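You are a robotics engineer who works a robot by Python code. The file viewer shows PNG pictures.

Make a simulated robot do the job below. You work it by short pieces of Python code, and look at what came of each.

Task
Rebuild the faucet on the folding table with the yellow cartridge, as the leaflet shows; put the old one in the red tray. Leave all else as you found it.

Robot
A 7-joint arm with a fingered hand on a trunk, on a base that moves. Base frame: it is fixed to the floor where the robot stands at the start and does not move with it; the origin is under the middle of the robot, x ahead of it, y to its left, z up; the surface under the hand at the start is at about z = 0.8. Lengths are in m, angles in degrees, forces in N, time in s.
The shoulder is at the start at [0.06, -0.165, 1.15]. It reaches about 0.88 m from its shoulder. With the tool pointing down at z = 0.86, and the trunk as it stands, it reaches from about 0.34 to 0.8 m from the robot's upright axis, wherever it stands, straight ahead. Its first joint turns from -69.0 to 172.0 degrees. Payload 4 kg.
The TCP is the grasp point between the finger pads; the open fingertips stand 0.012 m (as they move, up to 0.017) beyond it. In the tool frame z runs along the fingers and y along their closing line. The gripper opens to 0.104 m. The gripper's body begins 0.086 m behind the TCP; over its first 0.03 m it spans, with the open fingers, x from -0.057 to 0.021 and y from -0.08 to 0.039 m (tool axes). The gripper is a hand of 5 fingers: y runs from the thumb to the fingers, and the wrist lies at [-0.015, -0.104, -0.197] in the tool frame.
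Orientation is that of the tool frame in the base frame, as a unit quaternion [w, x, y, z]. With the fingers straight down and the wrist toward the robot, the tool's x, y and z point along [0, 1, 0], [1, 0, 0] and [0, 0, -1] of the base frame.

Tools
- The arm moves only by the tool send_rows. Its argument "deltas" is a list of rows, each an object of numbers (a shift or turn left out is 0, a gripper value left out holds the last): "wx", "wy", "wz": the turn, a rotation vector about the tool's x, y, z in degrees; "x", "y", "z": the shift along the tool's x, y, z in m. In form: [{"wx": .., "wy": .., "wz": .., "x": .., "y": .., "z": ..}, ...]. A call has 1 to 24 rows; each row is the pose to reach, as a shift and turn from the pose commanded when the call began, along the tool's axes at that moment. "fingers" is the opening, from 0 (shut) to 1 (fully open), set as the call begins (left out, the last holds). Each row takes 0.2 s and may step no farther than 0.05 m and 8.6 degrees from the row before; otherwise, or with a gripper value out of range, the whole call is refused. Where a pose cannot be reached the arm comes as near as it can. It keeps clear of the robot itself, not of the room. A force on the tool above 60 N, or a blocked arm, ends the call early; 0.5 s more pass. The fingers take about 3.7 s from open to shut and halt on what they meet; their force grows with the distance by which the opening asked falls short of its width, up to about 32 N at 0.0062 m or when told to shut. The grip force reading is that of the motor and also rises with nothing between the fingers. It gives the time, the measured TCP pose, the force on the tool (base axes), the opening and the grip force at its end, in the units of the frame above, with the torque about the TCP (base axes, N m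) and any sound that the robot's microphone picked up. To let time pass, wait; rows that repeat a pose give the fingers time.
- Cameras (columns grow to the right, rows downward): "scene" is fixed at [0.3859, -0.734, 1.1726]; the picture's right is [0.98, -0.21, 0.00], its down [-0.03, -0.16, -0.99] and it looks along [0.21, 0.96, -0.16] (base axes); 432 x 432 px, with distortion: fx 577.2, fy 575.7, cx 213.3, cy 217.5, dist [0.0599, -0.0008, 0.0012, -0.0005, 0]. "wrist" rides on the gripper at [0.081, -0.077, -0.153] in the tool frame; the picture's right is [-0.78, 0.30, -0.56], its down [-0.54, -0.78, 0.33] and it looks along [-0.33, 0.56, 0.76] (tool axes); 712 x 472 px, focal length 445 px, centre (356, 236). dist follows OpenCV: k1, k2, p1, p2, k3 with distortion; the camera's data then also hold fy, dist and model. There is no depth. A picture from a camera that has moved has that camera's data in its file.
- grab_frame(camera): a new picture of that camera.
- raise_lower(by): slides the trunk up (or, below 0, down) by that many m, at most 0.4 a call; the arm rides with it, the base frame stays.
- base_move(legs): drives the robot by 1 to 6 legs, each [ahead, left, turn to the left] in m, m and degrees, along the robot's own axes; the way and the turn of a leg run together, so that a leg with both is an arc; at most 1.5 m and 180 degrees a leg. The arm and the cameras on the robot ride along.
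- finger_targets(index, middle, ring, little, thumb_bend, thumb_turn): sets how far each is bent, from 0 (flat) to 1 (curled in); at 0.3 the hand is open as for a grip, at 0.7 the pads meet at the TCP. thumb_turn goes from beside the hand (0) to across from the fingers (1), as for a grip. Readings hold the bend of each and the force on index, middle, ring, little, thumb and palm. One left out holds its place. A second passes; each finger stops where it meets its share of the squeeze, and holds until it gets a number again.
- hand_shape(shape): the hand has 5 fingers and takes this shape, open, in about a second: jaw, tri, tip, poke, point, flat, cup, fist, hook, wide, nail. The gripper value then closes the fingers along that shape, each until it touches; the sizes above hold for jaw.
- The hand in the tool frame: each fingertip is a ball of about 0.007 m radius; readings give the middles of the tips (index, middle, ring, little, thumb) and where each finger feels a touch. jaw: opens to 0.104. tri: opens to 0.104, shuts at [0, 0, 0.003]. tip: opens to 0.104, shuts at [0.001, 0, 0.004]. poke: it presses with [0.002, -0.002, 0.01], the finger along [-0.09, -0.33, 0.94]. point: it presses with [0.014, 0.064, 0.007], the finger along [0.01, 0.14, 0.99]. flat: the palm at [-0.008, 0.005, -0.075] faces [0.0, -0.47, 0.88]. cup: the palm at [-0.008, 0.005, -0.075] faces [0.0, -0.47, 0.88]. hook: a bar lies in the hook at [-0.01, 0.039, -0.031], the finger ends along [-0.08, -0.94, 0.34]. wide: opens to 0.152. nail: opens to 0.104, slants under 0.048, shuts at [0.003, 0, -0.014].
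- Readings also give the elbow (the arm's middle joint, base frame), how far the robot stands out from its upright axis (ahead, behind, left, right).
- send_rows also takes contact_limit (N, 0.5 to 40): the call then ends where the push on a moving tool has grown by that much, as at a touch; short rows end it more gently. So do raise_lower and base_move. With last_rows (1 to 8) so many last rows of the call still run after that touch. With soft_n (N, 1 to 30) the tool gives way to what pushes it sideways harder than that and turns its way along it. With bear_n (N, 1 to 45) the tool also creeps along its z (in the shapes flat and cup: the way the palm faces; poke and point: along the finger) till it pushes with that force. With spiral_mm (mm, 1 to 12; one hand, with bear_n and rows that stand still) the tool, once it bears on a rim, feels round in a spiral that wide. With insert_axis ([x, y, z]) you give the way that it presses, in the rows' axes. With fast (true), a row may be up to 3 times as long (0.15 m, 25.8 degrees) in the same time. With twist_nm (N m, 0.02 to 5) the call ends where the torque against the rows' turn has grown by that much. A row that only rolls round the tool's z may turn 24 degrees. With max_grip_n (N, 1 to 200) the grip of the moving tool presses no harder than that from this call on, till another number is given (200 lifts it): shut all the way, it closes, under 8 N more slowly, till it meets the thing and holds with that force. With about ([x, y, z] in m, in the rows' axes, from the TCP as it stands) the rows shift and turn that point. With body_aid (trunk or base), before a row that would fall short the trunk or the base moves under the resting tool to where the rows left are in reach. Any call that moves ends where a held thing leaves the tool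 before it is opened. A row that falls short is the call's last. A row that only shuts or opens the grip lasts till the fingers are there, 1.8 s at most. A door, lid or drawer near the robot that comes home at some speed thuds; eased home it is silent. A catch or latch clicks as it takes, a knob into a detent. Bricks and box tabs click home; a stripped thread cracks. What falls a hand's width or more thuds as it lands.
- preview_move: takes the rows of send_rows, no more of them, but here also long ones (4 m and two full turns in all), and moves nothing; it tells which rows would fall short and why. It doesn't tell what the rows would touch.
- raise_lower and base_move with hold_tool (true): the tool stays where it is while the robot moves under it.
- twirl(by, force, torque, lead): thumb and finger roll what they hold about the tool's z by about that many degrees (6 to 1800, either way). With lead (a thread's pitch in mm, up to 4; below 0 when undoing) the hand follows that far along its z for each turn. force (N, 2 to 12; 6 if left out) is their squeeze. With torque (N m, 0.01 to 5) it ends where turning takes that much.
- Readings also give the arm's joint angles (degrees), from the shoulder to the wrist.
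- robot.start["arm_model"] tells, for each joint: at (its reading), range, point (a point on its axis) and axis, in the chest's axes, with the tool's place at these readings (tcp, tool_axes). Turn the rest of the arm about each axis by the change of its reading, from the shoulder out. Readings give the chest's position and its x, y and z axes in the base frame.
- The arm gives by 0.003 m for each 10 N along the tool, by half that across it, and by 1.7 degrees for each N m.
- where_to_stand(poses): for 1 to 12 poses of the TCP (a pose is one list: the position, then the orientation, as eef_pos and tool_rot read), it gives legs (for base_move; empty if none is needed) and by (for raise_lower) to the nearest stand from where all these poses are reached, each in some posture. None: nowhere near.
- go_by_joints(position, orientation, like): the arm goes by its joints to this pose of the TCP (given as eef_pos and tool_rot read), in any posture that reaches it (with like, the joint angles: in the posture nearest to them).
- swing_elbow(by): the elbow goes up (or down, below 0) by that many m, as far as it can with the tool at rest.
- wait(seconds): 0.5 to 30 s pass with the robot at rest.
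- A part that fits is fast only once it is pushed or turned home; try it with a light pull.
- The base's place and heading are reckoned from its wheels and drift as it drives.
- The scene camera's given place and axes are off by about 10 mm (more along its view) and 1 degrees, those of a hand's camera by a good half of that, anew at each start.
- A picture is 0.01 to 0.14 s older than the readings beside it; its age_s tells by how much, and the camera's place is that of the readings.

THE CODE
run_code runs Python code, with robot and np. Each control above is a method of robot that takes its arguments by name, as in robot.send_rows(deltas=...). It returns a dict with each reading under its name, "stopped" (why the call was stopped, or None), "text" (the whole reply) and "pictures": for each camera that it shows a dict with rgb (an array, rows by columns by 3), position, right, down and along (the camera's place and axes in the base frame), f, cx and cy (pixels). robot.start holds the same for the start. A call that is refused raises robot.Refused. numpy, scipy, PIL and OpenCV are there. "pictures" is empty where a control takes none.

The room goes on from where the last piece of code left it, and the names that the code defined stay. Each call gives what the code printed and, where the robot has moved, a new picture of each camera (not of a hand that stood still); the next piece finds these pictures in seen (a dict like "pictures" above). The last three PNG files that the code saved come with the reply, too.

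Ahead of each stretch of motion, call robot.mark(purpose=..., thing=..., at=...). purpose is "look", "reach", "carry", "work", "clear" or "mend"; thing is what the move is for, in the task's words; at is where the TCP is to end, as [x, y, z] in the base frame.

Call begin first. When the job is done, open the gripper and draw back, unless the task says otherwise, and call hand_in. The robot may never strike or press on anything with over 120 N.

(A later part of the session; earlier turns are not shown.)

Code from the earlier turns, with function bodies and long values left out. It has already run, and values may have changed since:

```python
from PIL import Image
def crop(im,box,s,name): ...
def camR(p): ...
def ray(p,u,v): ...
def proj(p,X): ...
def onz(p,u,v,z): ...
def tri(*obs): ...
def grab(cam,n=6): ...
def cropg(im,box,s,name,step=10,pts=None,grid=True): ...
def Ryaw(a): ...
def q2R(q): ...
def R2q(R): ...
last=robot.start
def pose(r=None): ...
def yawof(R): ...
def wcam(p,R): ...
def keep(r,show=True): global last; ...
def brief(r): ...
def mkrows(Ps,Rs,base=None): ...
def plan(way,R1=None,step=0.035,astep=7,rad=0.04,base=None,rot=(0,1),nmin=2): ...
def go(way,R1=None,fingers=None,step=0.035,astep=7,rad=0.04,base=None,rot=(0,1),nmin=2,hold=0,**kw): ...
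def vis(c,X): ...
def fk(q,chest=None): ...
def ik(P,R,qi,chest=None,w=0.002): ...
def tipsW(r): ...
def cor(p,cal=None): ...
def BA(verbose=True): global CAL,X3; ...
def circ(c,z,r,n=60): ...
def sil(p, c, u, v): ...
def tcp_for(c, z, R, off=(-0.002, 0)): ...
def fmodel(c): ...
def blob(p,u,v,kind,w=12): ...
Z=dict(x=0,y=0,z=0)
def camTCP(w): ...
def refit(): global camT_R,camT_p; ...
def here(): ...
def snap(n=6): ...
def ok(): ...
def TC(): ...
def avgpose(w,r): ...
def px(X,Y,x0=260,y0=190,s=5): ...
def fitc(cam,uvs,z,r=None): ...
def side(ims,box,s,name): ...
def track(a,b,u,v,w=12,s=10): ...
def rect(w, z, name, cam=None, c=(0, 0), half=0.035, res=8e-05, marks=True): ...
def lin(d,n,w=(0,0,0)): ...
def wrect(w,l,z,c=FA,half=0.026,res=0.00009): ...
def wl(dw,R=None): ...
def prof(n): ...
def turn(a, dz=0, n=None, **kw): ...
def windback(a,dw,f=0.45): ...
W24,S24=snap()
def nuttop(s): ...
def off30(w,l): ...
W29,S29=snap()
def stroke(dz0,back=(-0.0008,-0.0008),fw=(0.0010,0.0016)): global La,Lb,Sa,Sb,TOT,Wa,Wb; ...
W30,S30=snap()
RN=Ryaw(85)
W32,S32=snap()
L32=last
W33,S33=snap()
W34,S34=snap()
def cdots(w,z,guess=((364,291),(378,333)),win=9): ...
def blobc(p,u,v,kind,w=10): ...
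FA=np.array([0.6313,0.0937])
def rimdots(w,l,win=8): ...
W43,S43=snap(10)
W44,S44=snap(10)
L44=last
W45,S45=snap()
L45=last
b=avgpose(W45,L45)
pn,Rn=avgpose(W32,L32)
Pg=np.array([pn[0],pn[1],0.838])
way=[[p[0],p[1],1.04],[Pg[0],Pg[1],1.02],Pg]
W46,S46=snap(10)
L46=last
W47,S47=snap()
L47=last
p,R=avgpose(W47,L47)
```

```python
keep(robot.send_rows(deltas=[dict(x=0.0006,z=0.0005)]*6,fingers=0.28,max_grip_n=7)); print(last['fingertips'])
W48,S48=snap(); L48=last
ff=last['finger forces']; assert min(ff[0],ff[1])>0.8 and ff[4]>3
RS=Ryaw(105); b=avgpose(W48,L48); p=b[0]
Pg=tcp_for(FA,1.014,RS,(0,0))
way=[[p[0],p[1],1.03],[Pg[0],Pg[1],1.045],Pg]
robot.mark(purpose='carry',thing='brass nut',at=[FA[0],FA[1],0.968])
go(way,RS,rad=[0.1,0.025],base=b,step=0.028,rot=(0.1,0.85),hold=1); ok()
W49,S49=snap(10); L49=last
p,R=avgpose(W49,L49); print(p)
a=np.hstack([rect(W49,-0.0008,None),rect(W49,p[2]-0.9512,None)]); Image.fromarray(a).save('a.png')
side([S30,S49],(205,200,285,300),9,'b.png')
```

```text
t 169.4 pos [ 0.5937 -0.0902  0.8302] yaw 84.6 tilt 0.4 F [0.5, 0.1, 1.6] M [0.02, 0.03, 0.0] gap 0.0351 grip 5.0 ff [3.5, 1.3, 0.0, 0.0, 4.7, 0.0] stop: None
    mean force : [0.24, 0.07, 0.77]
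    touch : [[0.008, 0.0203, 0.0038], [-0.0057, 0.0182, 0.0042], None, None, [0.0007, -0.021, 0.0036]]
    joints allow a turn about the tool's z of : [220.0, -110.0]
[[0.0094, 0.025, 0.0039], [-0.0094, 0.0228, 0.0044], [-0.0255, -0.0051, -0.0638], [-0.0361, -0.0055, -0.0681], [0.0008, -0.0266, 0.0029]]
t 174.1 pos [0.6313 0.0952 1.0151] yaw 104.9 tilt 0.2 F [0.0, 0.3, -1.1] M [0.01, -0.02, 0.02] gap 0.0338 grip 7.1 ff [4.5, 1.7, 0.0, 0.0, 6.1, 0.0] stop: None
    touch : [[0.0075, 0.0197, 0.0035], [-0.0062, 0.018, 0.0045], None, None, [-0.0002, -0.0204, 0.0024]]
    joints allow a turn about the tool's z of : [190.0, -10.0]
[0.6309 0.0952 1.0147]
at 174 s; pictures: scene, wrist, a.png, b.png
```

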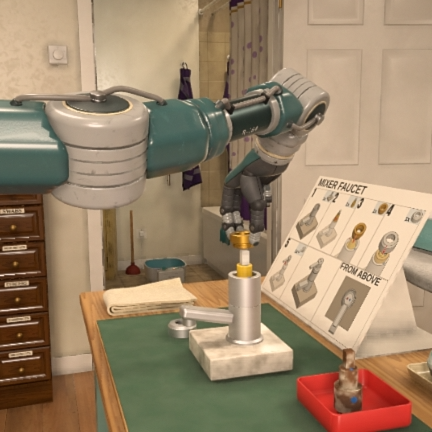

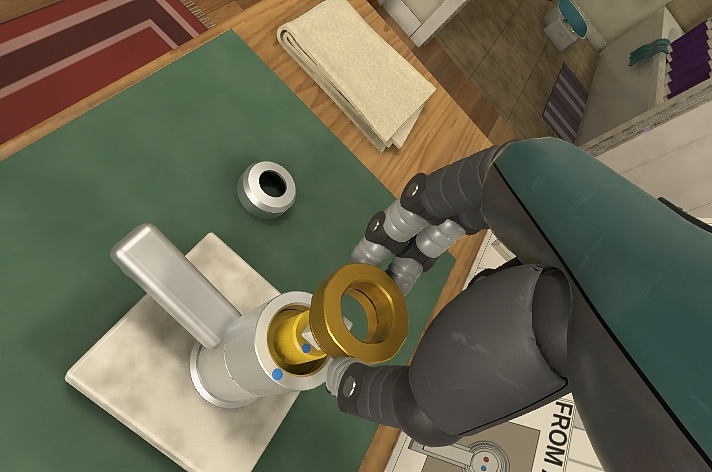

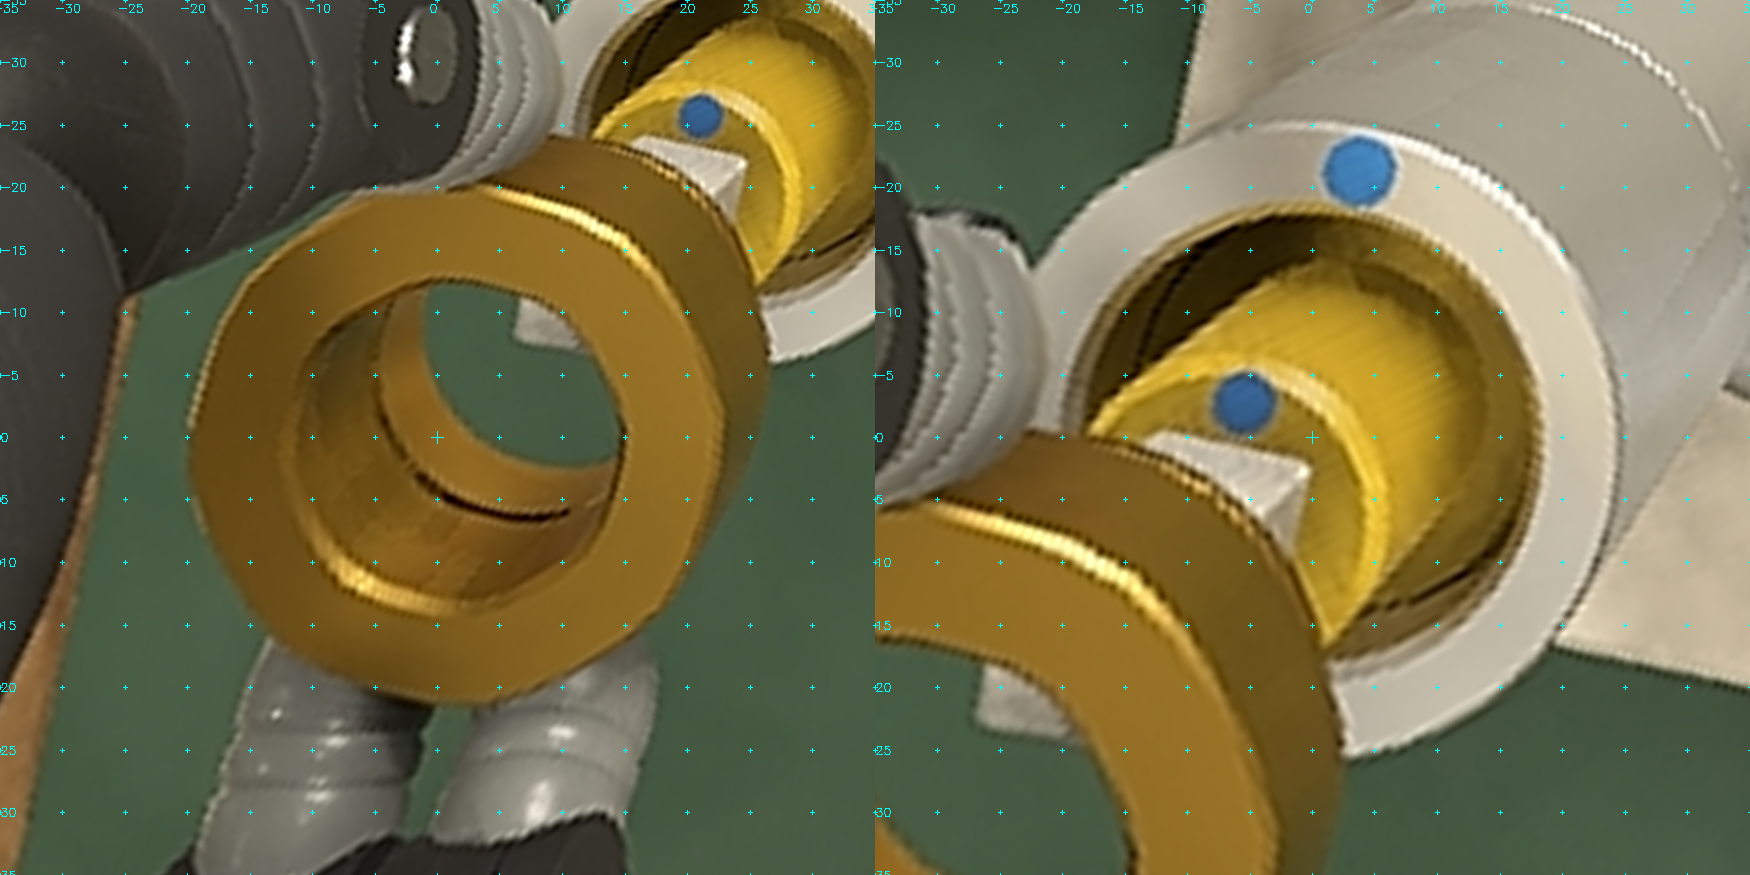

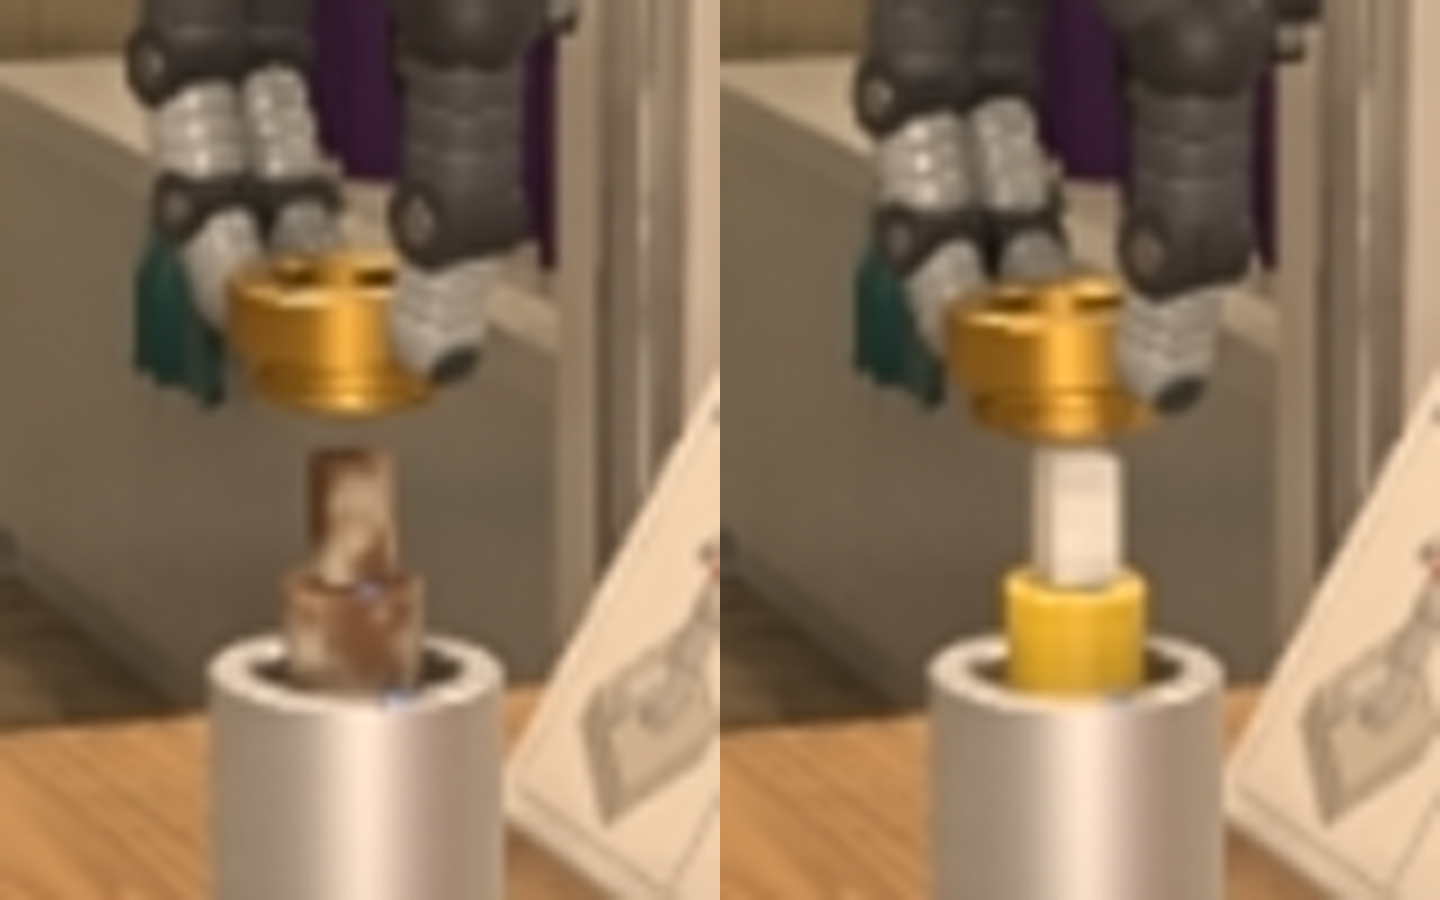

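```python
zs=[0.003,0.008,0.013,0.018,0.023,0.027,0.031,0.035,0.039,0.042,0.045,0.047,0.049,0.051,0.053]
keep(robot.send_rows(deltas=[dict(x=-0.0022*min(1,z/0.012),y=0.0,z=z) for z in zs],contact_limit=3.5))
W50,S50=snap(10); L50=last
p,R=avgpose(W50,L50); print(p)
side([W29,W50],(260,190,480,430),4,'a.png'); side([S29,S50],(205,220,285,300),9,'b.png')
```

```text
t 177.4 pos [0.6315 0.0955 0.9683] yaw 104.9 tilt 0.2 F [2.4, 0.2, -0.7] M [0.06, 0.01, -0.01] gap 0.0349 grip 6.5 ff [5.2, 2.7, 0.1, 0.0, 6.1, 0.0] stop: stopped in row 14: the force on the tool changed by as much as was asked; the commanded pose now lies on the row's line, as far along as the tool got
    touch : [[0.0074, 0.0202, 0.0048], [-0.0053, 0.0185, 0.003], None, None, [0.0004, -0.0218, 0.0026]]
    joints allow a turn about the tool's z of : [190.0, -10.0]
    stopped in row 14 : the force on the tool changed by as much as was asked; the commanded pose now lies on the row's line, as far along as the tool got
[0.6316 0.0957 0.9674]
at 177 s; pictures: scene, wrist, a.png, b.png
```

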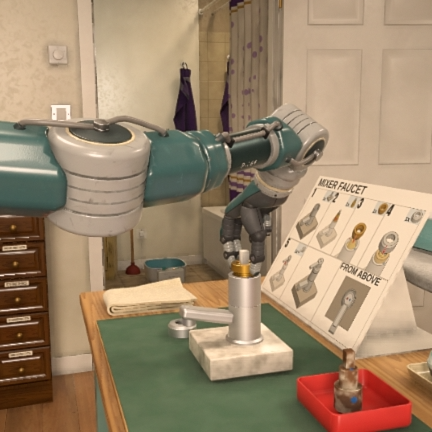

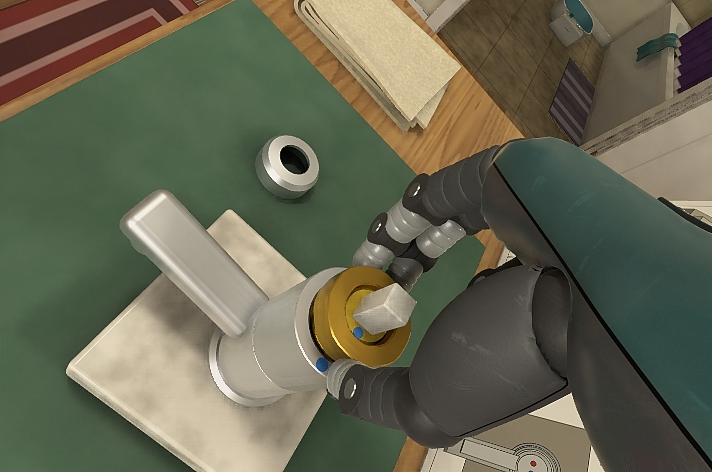

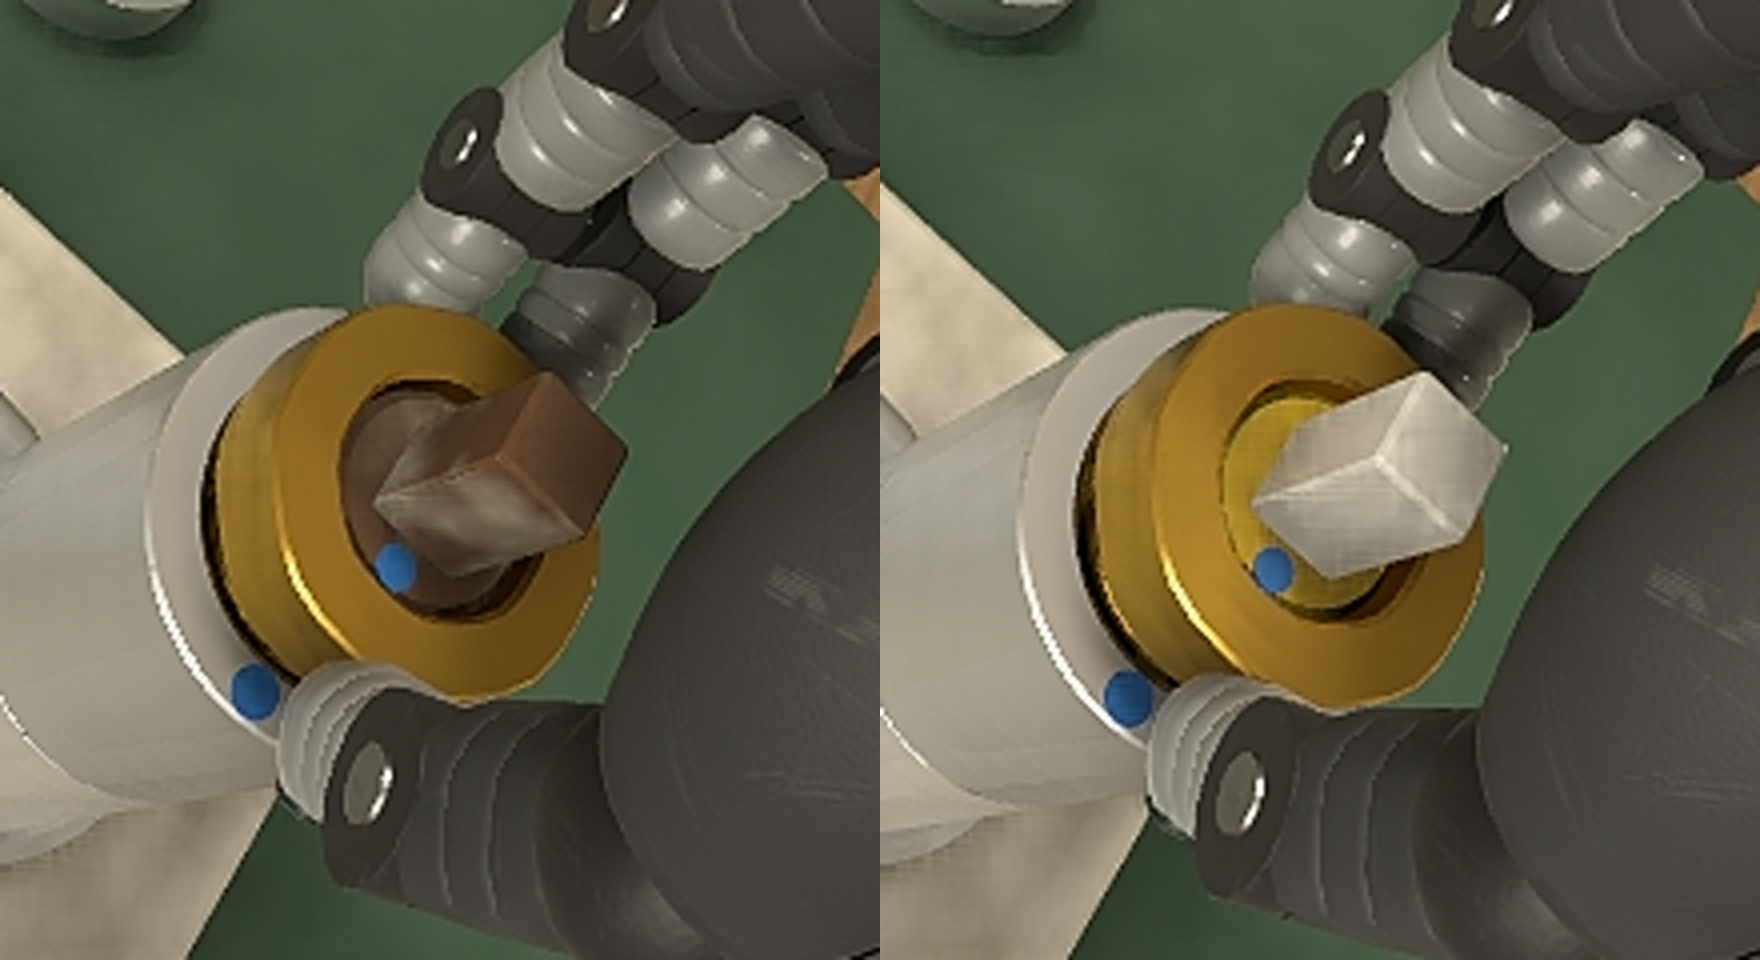

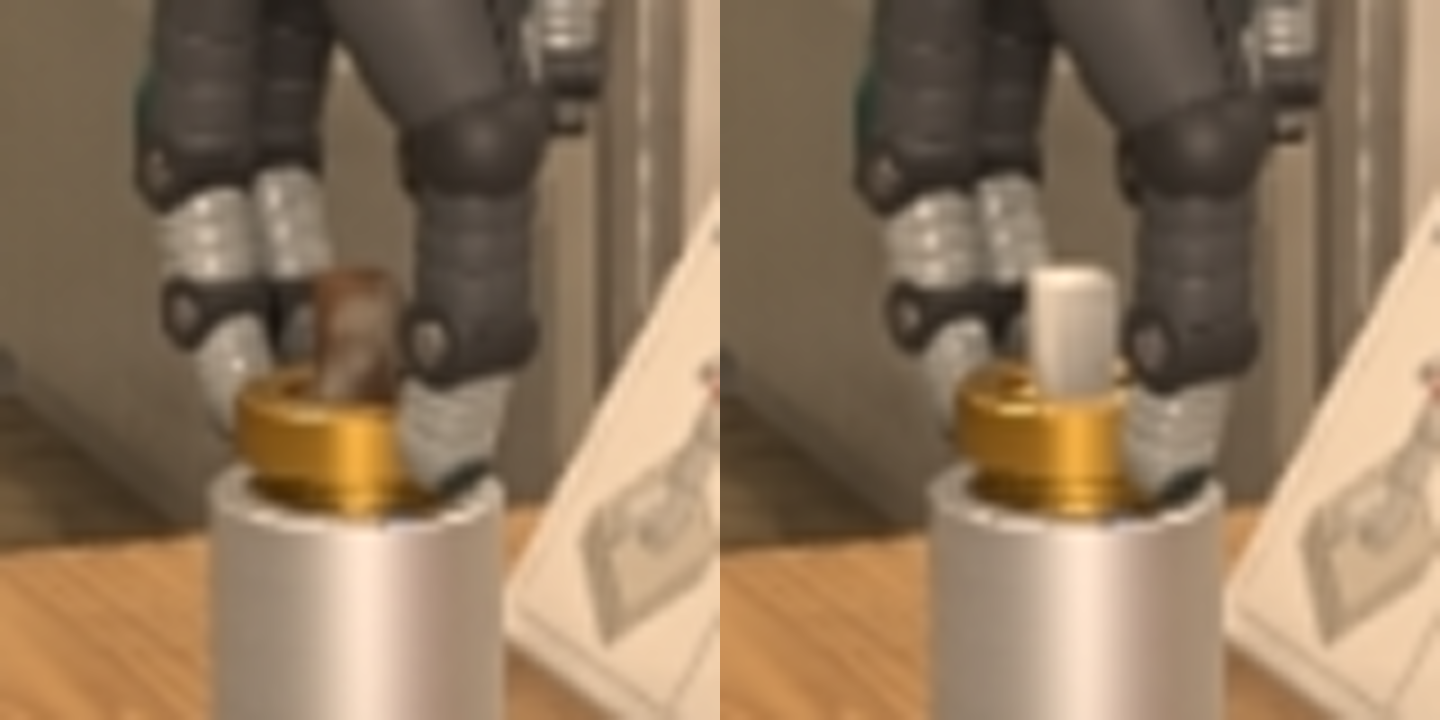

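```python
robot.mark(purpose='work',thing='brass nut',at=[FA[0],FA[1],0.963])
us=prof(12)
rows=[wl([0.0006,0,-0.0015])]+[dict(wl([0.0006-0.0008*u,-0.0012*u,-0.002-0.0007*u]),wz=float(135*u)) for u in us]
keep(robot.send_rows(deltas=rows,twist_nm=0.2,max_grip_n=10)); TIN=105-yawof(pose()[1])
W51,S51=snap(10); L51=last
p,R=avgpose(W51,L51); print(p,TIN,nuttop(S51))
side([Wa,W51],(260,190,480,430),4,'a.png'); side([Sa,S51],(205,220,285,300),9,'b.png')
```

```text
t 180.3 pos [0.6311 0.0926 0.9651] yaw -29.8 tilt 0.6 F [-3.3, -3.1, 4.0] M [-0.01, 0.01, 0.03] gap 0.035 grip 10.3 ff [5.5, 4.0, 0.1, 0.0, 10.2, 0.0] stop: None
    touch : [[0.008, 0.0194, 0.0036], [-0.0063, 0.0181, 0.0037], None, None, [0.0001, -0.022, 0.0027]]
    joints allow a turn about the tool's z of : [50.0, -150.0]
[0.6305 0.0929 0.9655] 134.84342727318653 [ 38.  46.  66.  90. 106. 111. 112. 108. 103.  99.  98.  98.  96.  89.  79.]
at 180 s; pictures: scene, wrist, a.png, b.png
```

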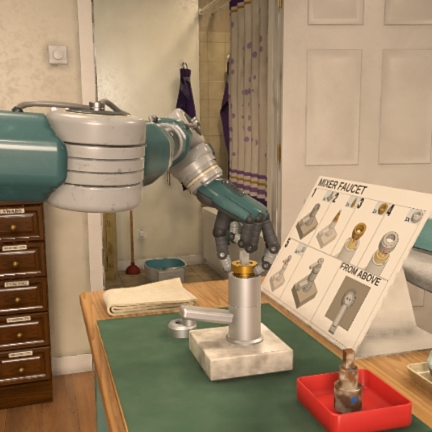

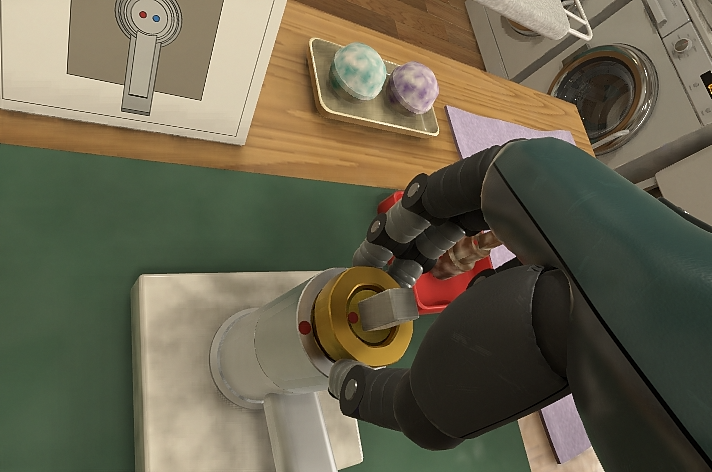

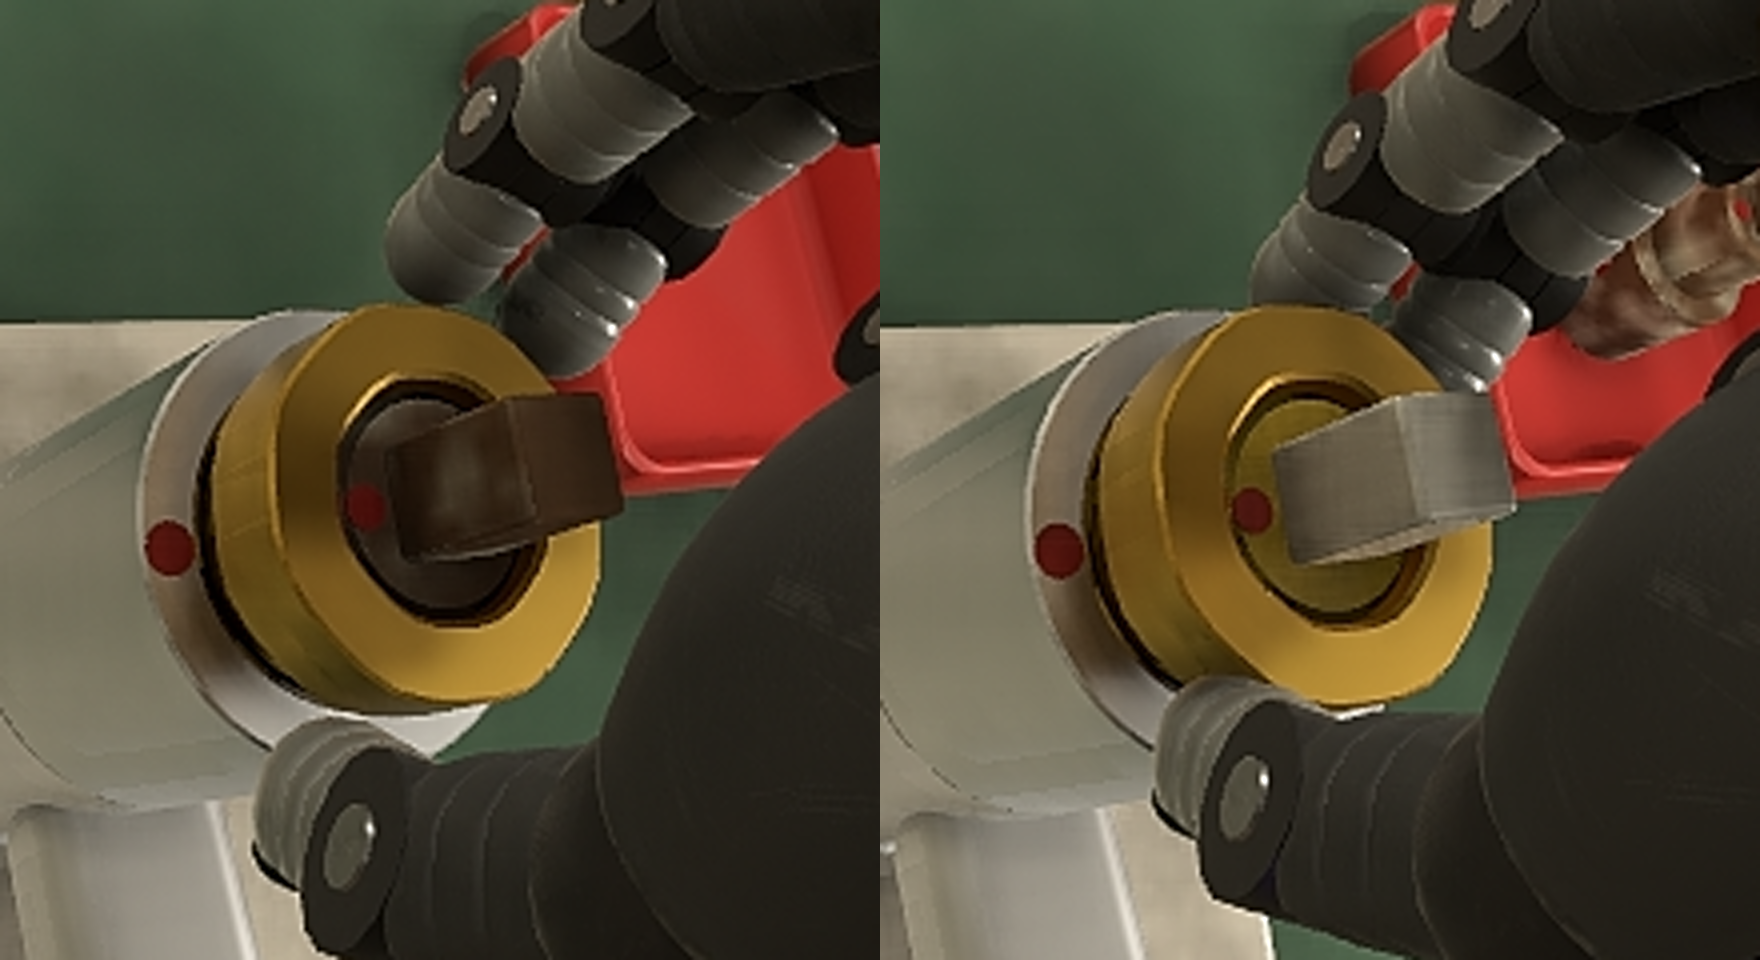

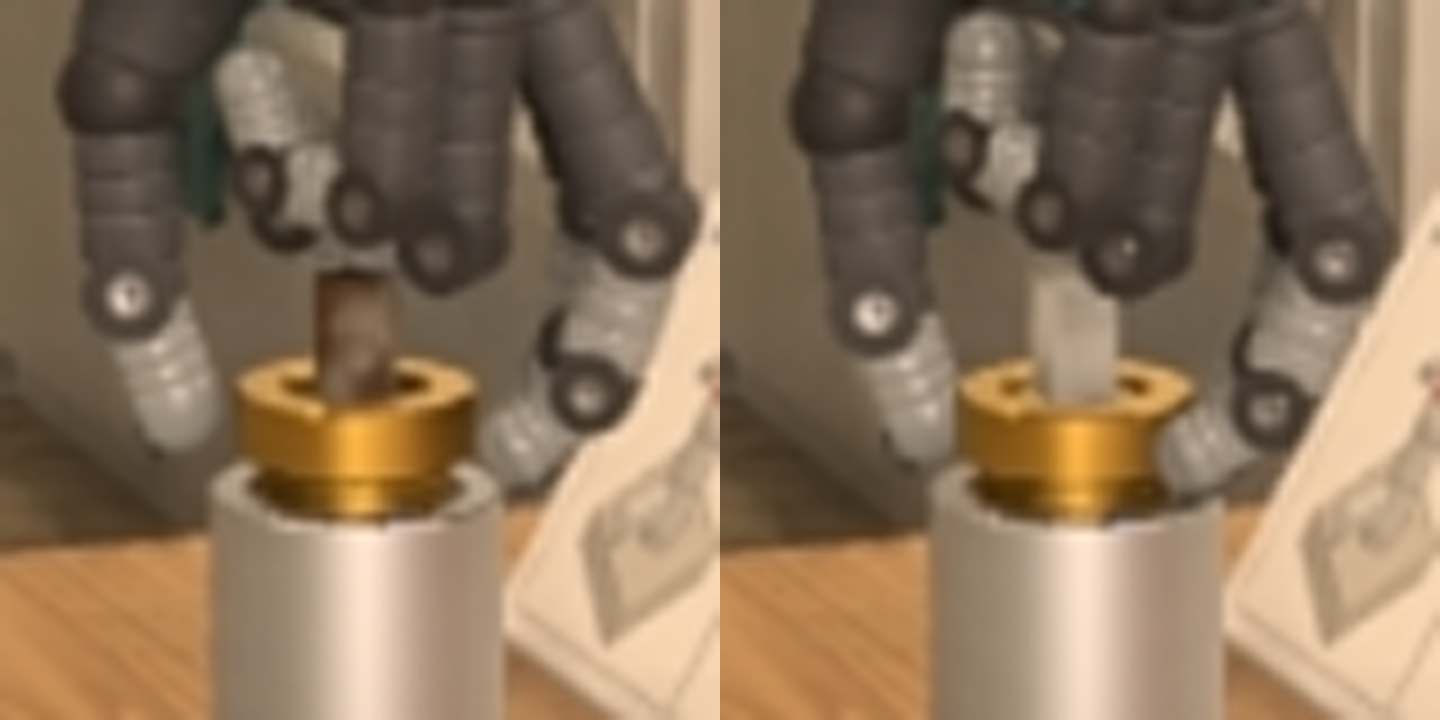

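```python
def offdot(w,l,kind='b'):
    p,R=avgpose(w,l); a=np.radians(92.6); d=0.02232*np.array([np.cos(a),np.sin(a),0])*(1 if kind=='r' else -1)
    g=proj(cor(wcam(p,R)),np.r_[FA,0.9512]+d)
    return (onz(TC(),*blobc(w,*g,kind,11),p[2]-0.9512)-R.T@d)[:2]
def stroke_in(a=135,back=(-0.0005,0.0003),up=0.002,tw=0.2,grip=10,f=0.28,push=0.0012):
    global TIN,Wa,Sa,La,Wb,Sb,Lb
    windback(105-yawof(pose()[1]),[back[0],back[1],up]); ok()
    Wa,Sa=snap(); La=last
    o=offdot(Wa,La); z=avgpose(Wa,La)[0][2]; zt=max(0.9645,0.9637+(1080-TIN)/360*0.0015)
    print('off',o,'z',z,zt); assert np.abs(o).max()<0.004
    keep(robot.send_rows(deltas=[dict(x=float(0.6*o[0]),y=float(0.6*o[1]),z=float(0.7*(z-zt)))]*3,fingers=f,max_grip_n=grip),False)
    y0=yawof(pose()[1])
    us=prof(11)
    keep(robot.send_rows(deltas=[dict(wl([-0.001*u,-0.0015*u,-push*u]),wz=float(a*u)) for u in us],twist_nm=tw)); TIN+=y0-yawof(pose()[1])
    Wb,Sb=snap(); Lb=last; print('end',avgpose(Wb,Lb)[0],round(TIN),nuttop(Sb))
    return last['stopped']
s=stroke_in()
if not s: s=stroke_in(back=(0.0007,0.001),up=0.001)
side([W51,Wb],(260,190,480,430),4,'a.png'); side([S51,Sb],(205,220,285,300),9,'b.png')
```

```text
t 183.3 pos [0.6318 0.0944 0.966 ] yaw 104.9 tilt 0.3 F [-0.2, -0.3, 0.6] M [-0.02, -0.01, -0.02] gap 0.0467 grip 0.1 ff [0.1, 0.0, 0.0, 0.0, 0.1, 0.0] stop: None
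    joints allow a turn about the tool's z of : [190.0, -10.0]
off [-0.001   0.0014] z 0.9657289603118557 0.9676381523863617
t 187.0 pos [0.6296 0.0956 0.9668] yaw -29.6 tilt 0.3 F [-2.6, -2.7, -0.6] M [0.0, 0.01, 0.01] gap 0.0349 grip 9.9 ff [4.2, 4.8, 0.1, 0.0, 9.8, 0.0] stop: None
    touch : [[0.0069, 0.019, 0.0043], [-0.0068, 0.0194, 0.0043], None, None, [-0.0003, -0.0208, 0.0032]]
    joints allow a turn about the tool's z of : [50.0, -150.0]
end [0.6296 0.0946 0.9668] 269 [ 36.  41.  56.  81. 101. 110. 109. 104.  98.  96.  96.  96.  94.  90.  84.]
t 189.9 pos [0.6307 0.0955 0.9675] yaw 104.7 tilt 0.3 F [-0.4, 0.1, 0.3] M [0.03, 0.01, -0.01] gap 0.0466 grip 0.0 ff [0.0, 0.0, 0.0, 0.1, 0.0, 0.1] stop: None
    joints allow a turn about the tool's z of : [190.0, -10.0]
off [-0.0018 -0.0002] z 0.9680108232157452 0.9670775969724037
t 193.7 pos [0.6291 0.0928 0.9659] yaw -30.7 tilt 0.3 F [-1.5, 0.5, 1.3] M [0.02, 0.0, 0.04] gap 0.0331 grip 9.8 ff [4.4, 3.4, 0.0, 0.0, 9.7, 0.1] stop: None
    touch : [[0.0081, 0.0188, 0.0039], [-0.0071, 0.0184, 0.0042], None, None, [-0.0015, -0.0212, 0.0023]]
    joints allow a turn about the tool's z of : [50.0, -150.0]
end [0.6299 0.0933 0.966 ] 405 [ 35.  38.  48.  69.  93. 108. 112. 109. 104. 100.  98.  97.  96.  93.  86.]
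at 194 s; pictures: scene, wrist, a.png, b.png
```

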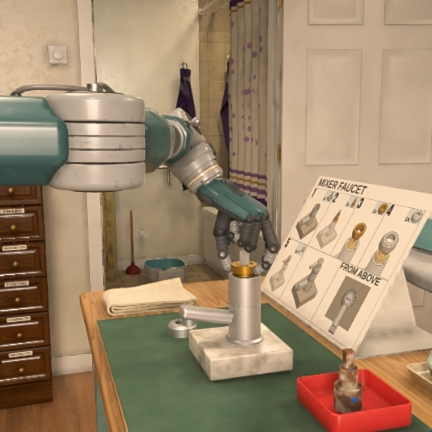

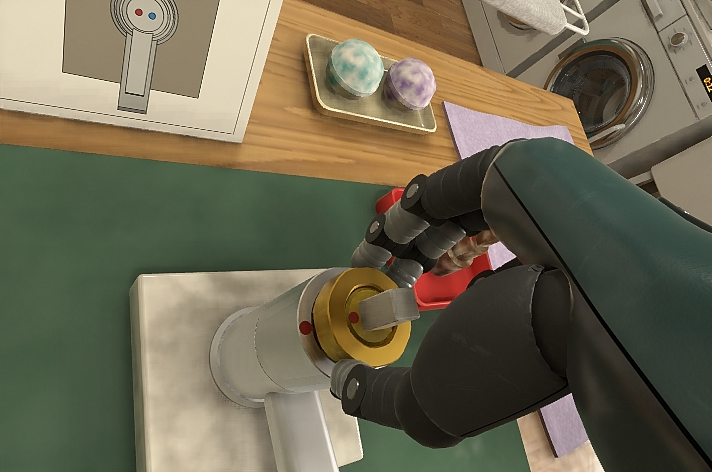

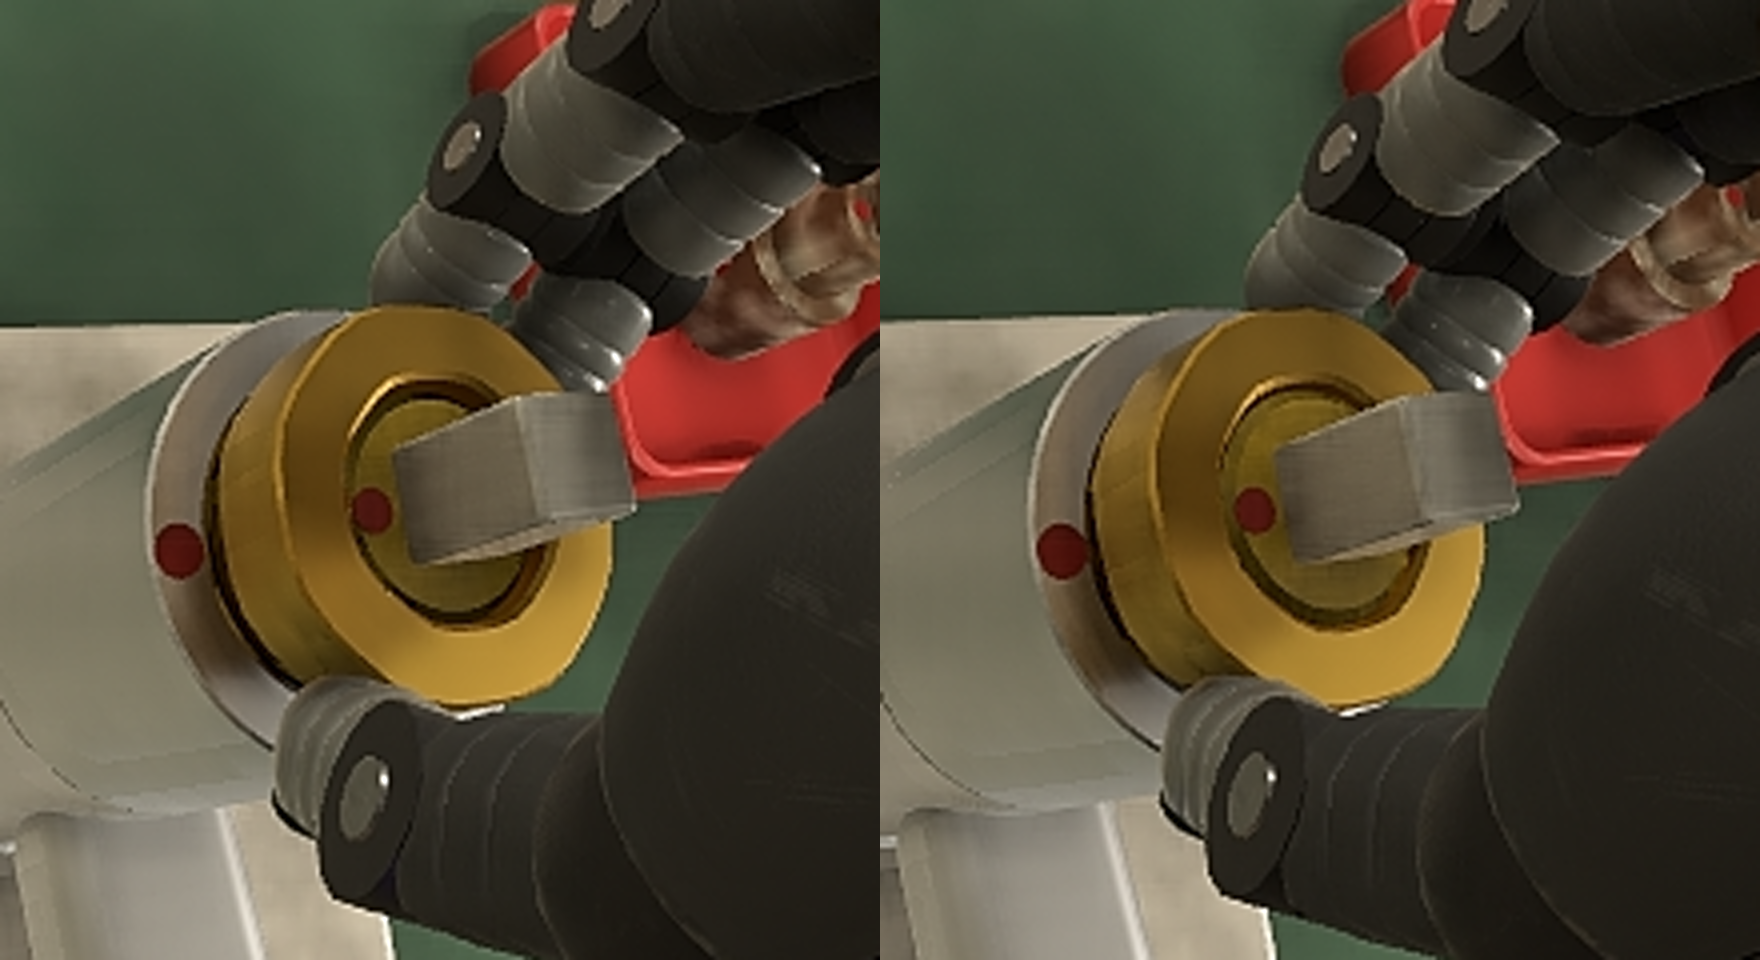

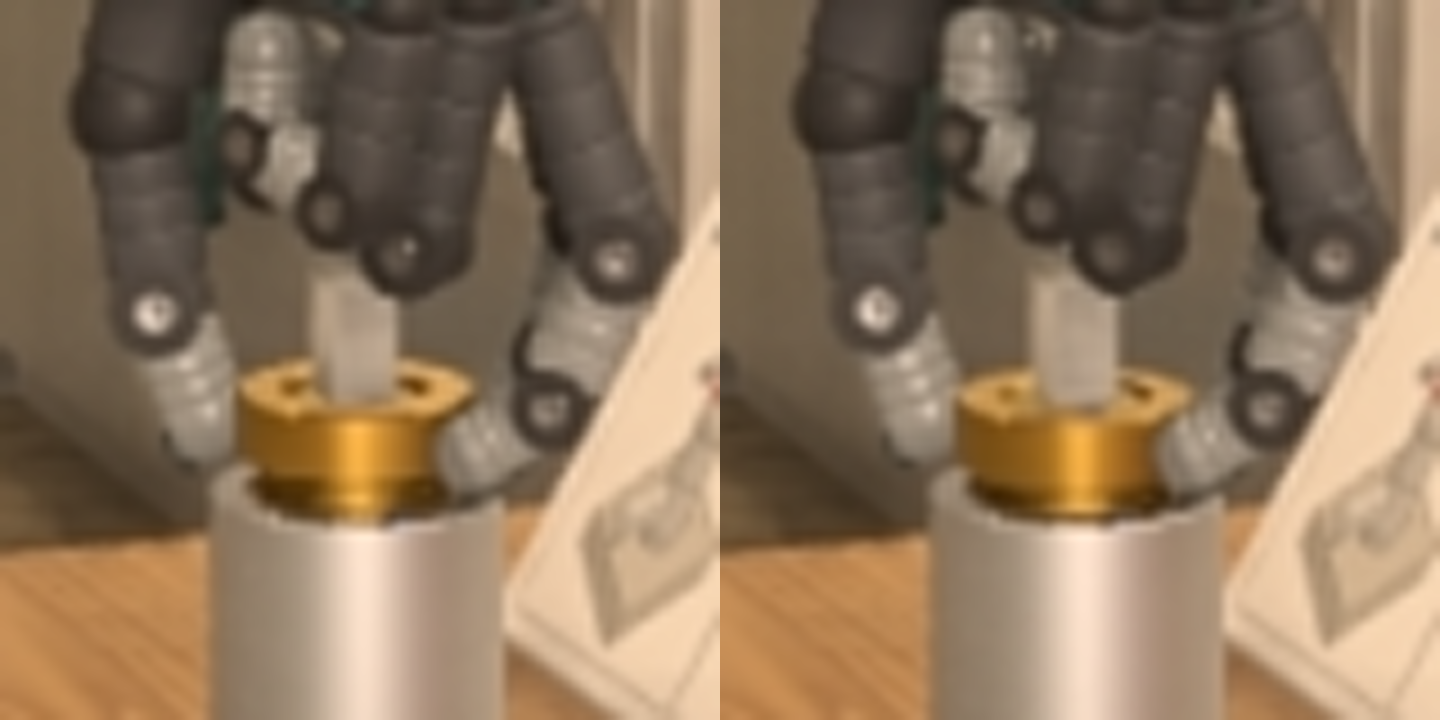

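```python
for i in range(4):
    s=stroke_in(back=(0.0012,0.0013),up=0.0007)
    if s: break
side([W51,Wb],(260,190,480,430),4,'a.png'); side([S24,Sb],(205,220,285,300),9,'b.png')
```

```text
t 197.0 pos [0.6332 0.0952 0.9651] yaw 105.4 tilt 0.3 F [-0.6, -0.2, 0.0] M [0.04, -0.02, 0.01] gap 0.0464 grip 0.1 ff [0.1, 0.0, 0.0, 0.0, 0.0, 0.1] stop: None
    joints allow a turn about the tool's z of : [190.0, -10.0]
off [0.0011 0.0012] z 0.9654172680141395 0.9665135499000895
t 201.4 pos [0.6292 0.0935 0.9656] yaw -29.5 tilt 0.6 F [-2.3, -2.8, 0.5] M [0.0, 0.04, 0.03] gap 0.0351 grip 10.6 ff [4.3, 4.0, 0.0, 0.1, 8.8, 0.1] stop: None
    touch : [[0.0072, 0.0188, 0.0035], [-0.0072, 0.0194, 0.0034], None, None, [-0.0011, -0.0212, 0.0023]]
    joints allow a turn about the tool's z of : [50.0, -150.0]
end [0.6299 0.0946 0.9653] 540 [ 35.  36.  43.  59.  83. 101. 109. 109. 105. 101.  98.  97.  96.  93.  89.]
t 204.8 pos [0.6335 0.0947 0.966 ] yaw 104.6 tilt 0.2 F [0.2, -0.3, 0.4] M [0.03, -0.01, 0.01] gap 0.0463 grip 0.2 ff [0.0, 0.0, 0.0, 0.0, 0.0, 0.1] stop: None
    joints allow a turn about the tool's z of : [190.0, -10.0]
off [0.0006 0.0012] z 0.9663079665844637 0.9659515115861561
t 209.7 pos [0.6285 0.0935 0.9644] yaw -30.0 tilt 0.3 F [-1.8, -4.0, 0.0] M [0.03, 0.02, 0.04] gap 0.0357 grip 10.3 ff [5.7, 3.8, 0.0, 0.0, 9.5, 0.1] stop: None
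    touch : [[0.0077, 0.02, 0.0036], [-0.0074, 0.0192, 0.0037], None, None, [0.0006, -0.0202, 0.0032]]
    joints allow a turn about the tool's z of : [50.0, -150.0]
end [0.6288 0.0941 0.9643] 674 [ 35.  35.  39.  51.  71.  93. 107. 112. 110. 104.  99.  97.  95.  94.  90.]
t 212.6 pos [0.6323 0.0944 0.9654] yaw 104.9 tilt 0.4 F [-0.1, -0.4, 0.3] M [0.02, -0.03, -0.01] gap 0.0462 grip 0.1 ff [0.1, 0.0, 0.0, 0.1, 0.0, 0.0] stop: None
    joints allow a turn about the tool's z of : [190.0, -10.0]
off [0.0001 0.0008] z 0.965576855799578 0.9653907209622533
t 217.0 pos [0.6287 0.0939 0.9639] yaw -30.1 tilt 0.5 F [-2.4, -0.9, -0.2] M [0.02, 0.06, 0.04] gap 0.0348 grip 10.4 ff [4.9, 4.1, 0.0, 0.0, 9.7, 0.0] stop: None
    touch : [[0.0059, 0.0204, 0.0036], [-0.0066, 0.0191, 0.0034], None, None, [-0.0014, -0.0201, 0.0035]]
    joints allow a turn about the tool's z of : [50.0, -150.0]
end [0.6286 0.0946 0.9646] 809 [ 35.  35.  37.  44.  60.  82. 100. 109. 111. 109. 105. 101.  98.  96.  93.]
t 220.1 pos [0.6305 0.0962 0.9661] yaw 104.9 tilt 0.5 F [-0.1, -0.1, 0.2] M [0.0, -0.02, 0.02] gap 0.0462 grip 0.2 ff [0.0, 0.1, 0.1, 0.1, 0.1, 0.0] stop: None
    joints allow a turn about the tool's z of : [190.0, -10.0]
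off [-0.0015 -0.    ] z 0.9657442316573709 0.9648285691297812
t 223.9 pos [0.6295 0.0933 0.9645] yaw -30.3 tilt 0.5 F [-1.8, -1.4, 1.6] M [0.01, 0.03, 0.04] gap 0.0341 grip 9.6 ff [4.5, 4.0, 0.1, 0.0, 9.5, 0.1] stop: None
    touch : [[0.0069, 0.0192, 0.0036], [-0.0081, 0.0186, 0.0041], None, None, [0.0, -0.0219, 0.0034]]
    joints allow a turn about the tool's z of : [50.0, -150.0]
end [0.6292 0.0939 0.9643] 944 [ 35.  35.  36.  40.  52.  74.  96. 108. 110. 104.  98.  95.  94.  94.  92.]
at 224 s; pictures: scene, wrist, a.png, b.png
```

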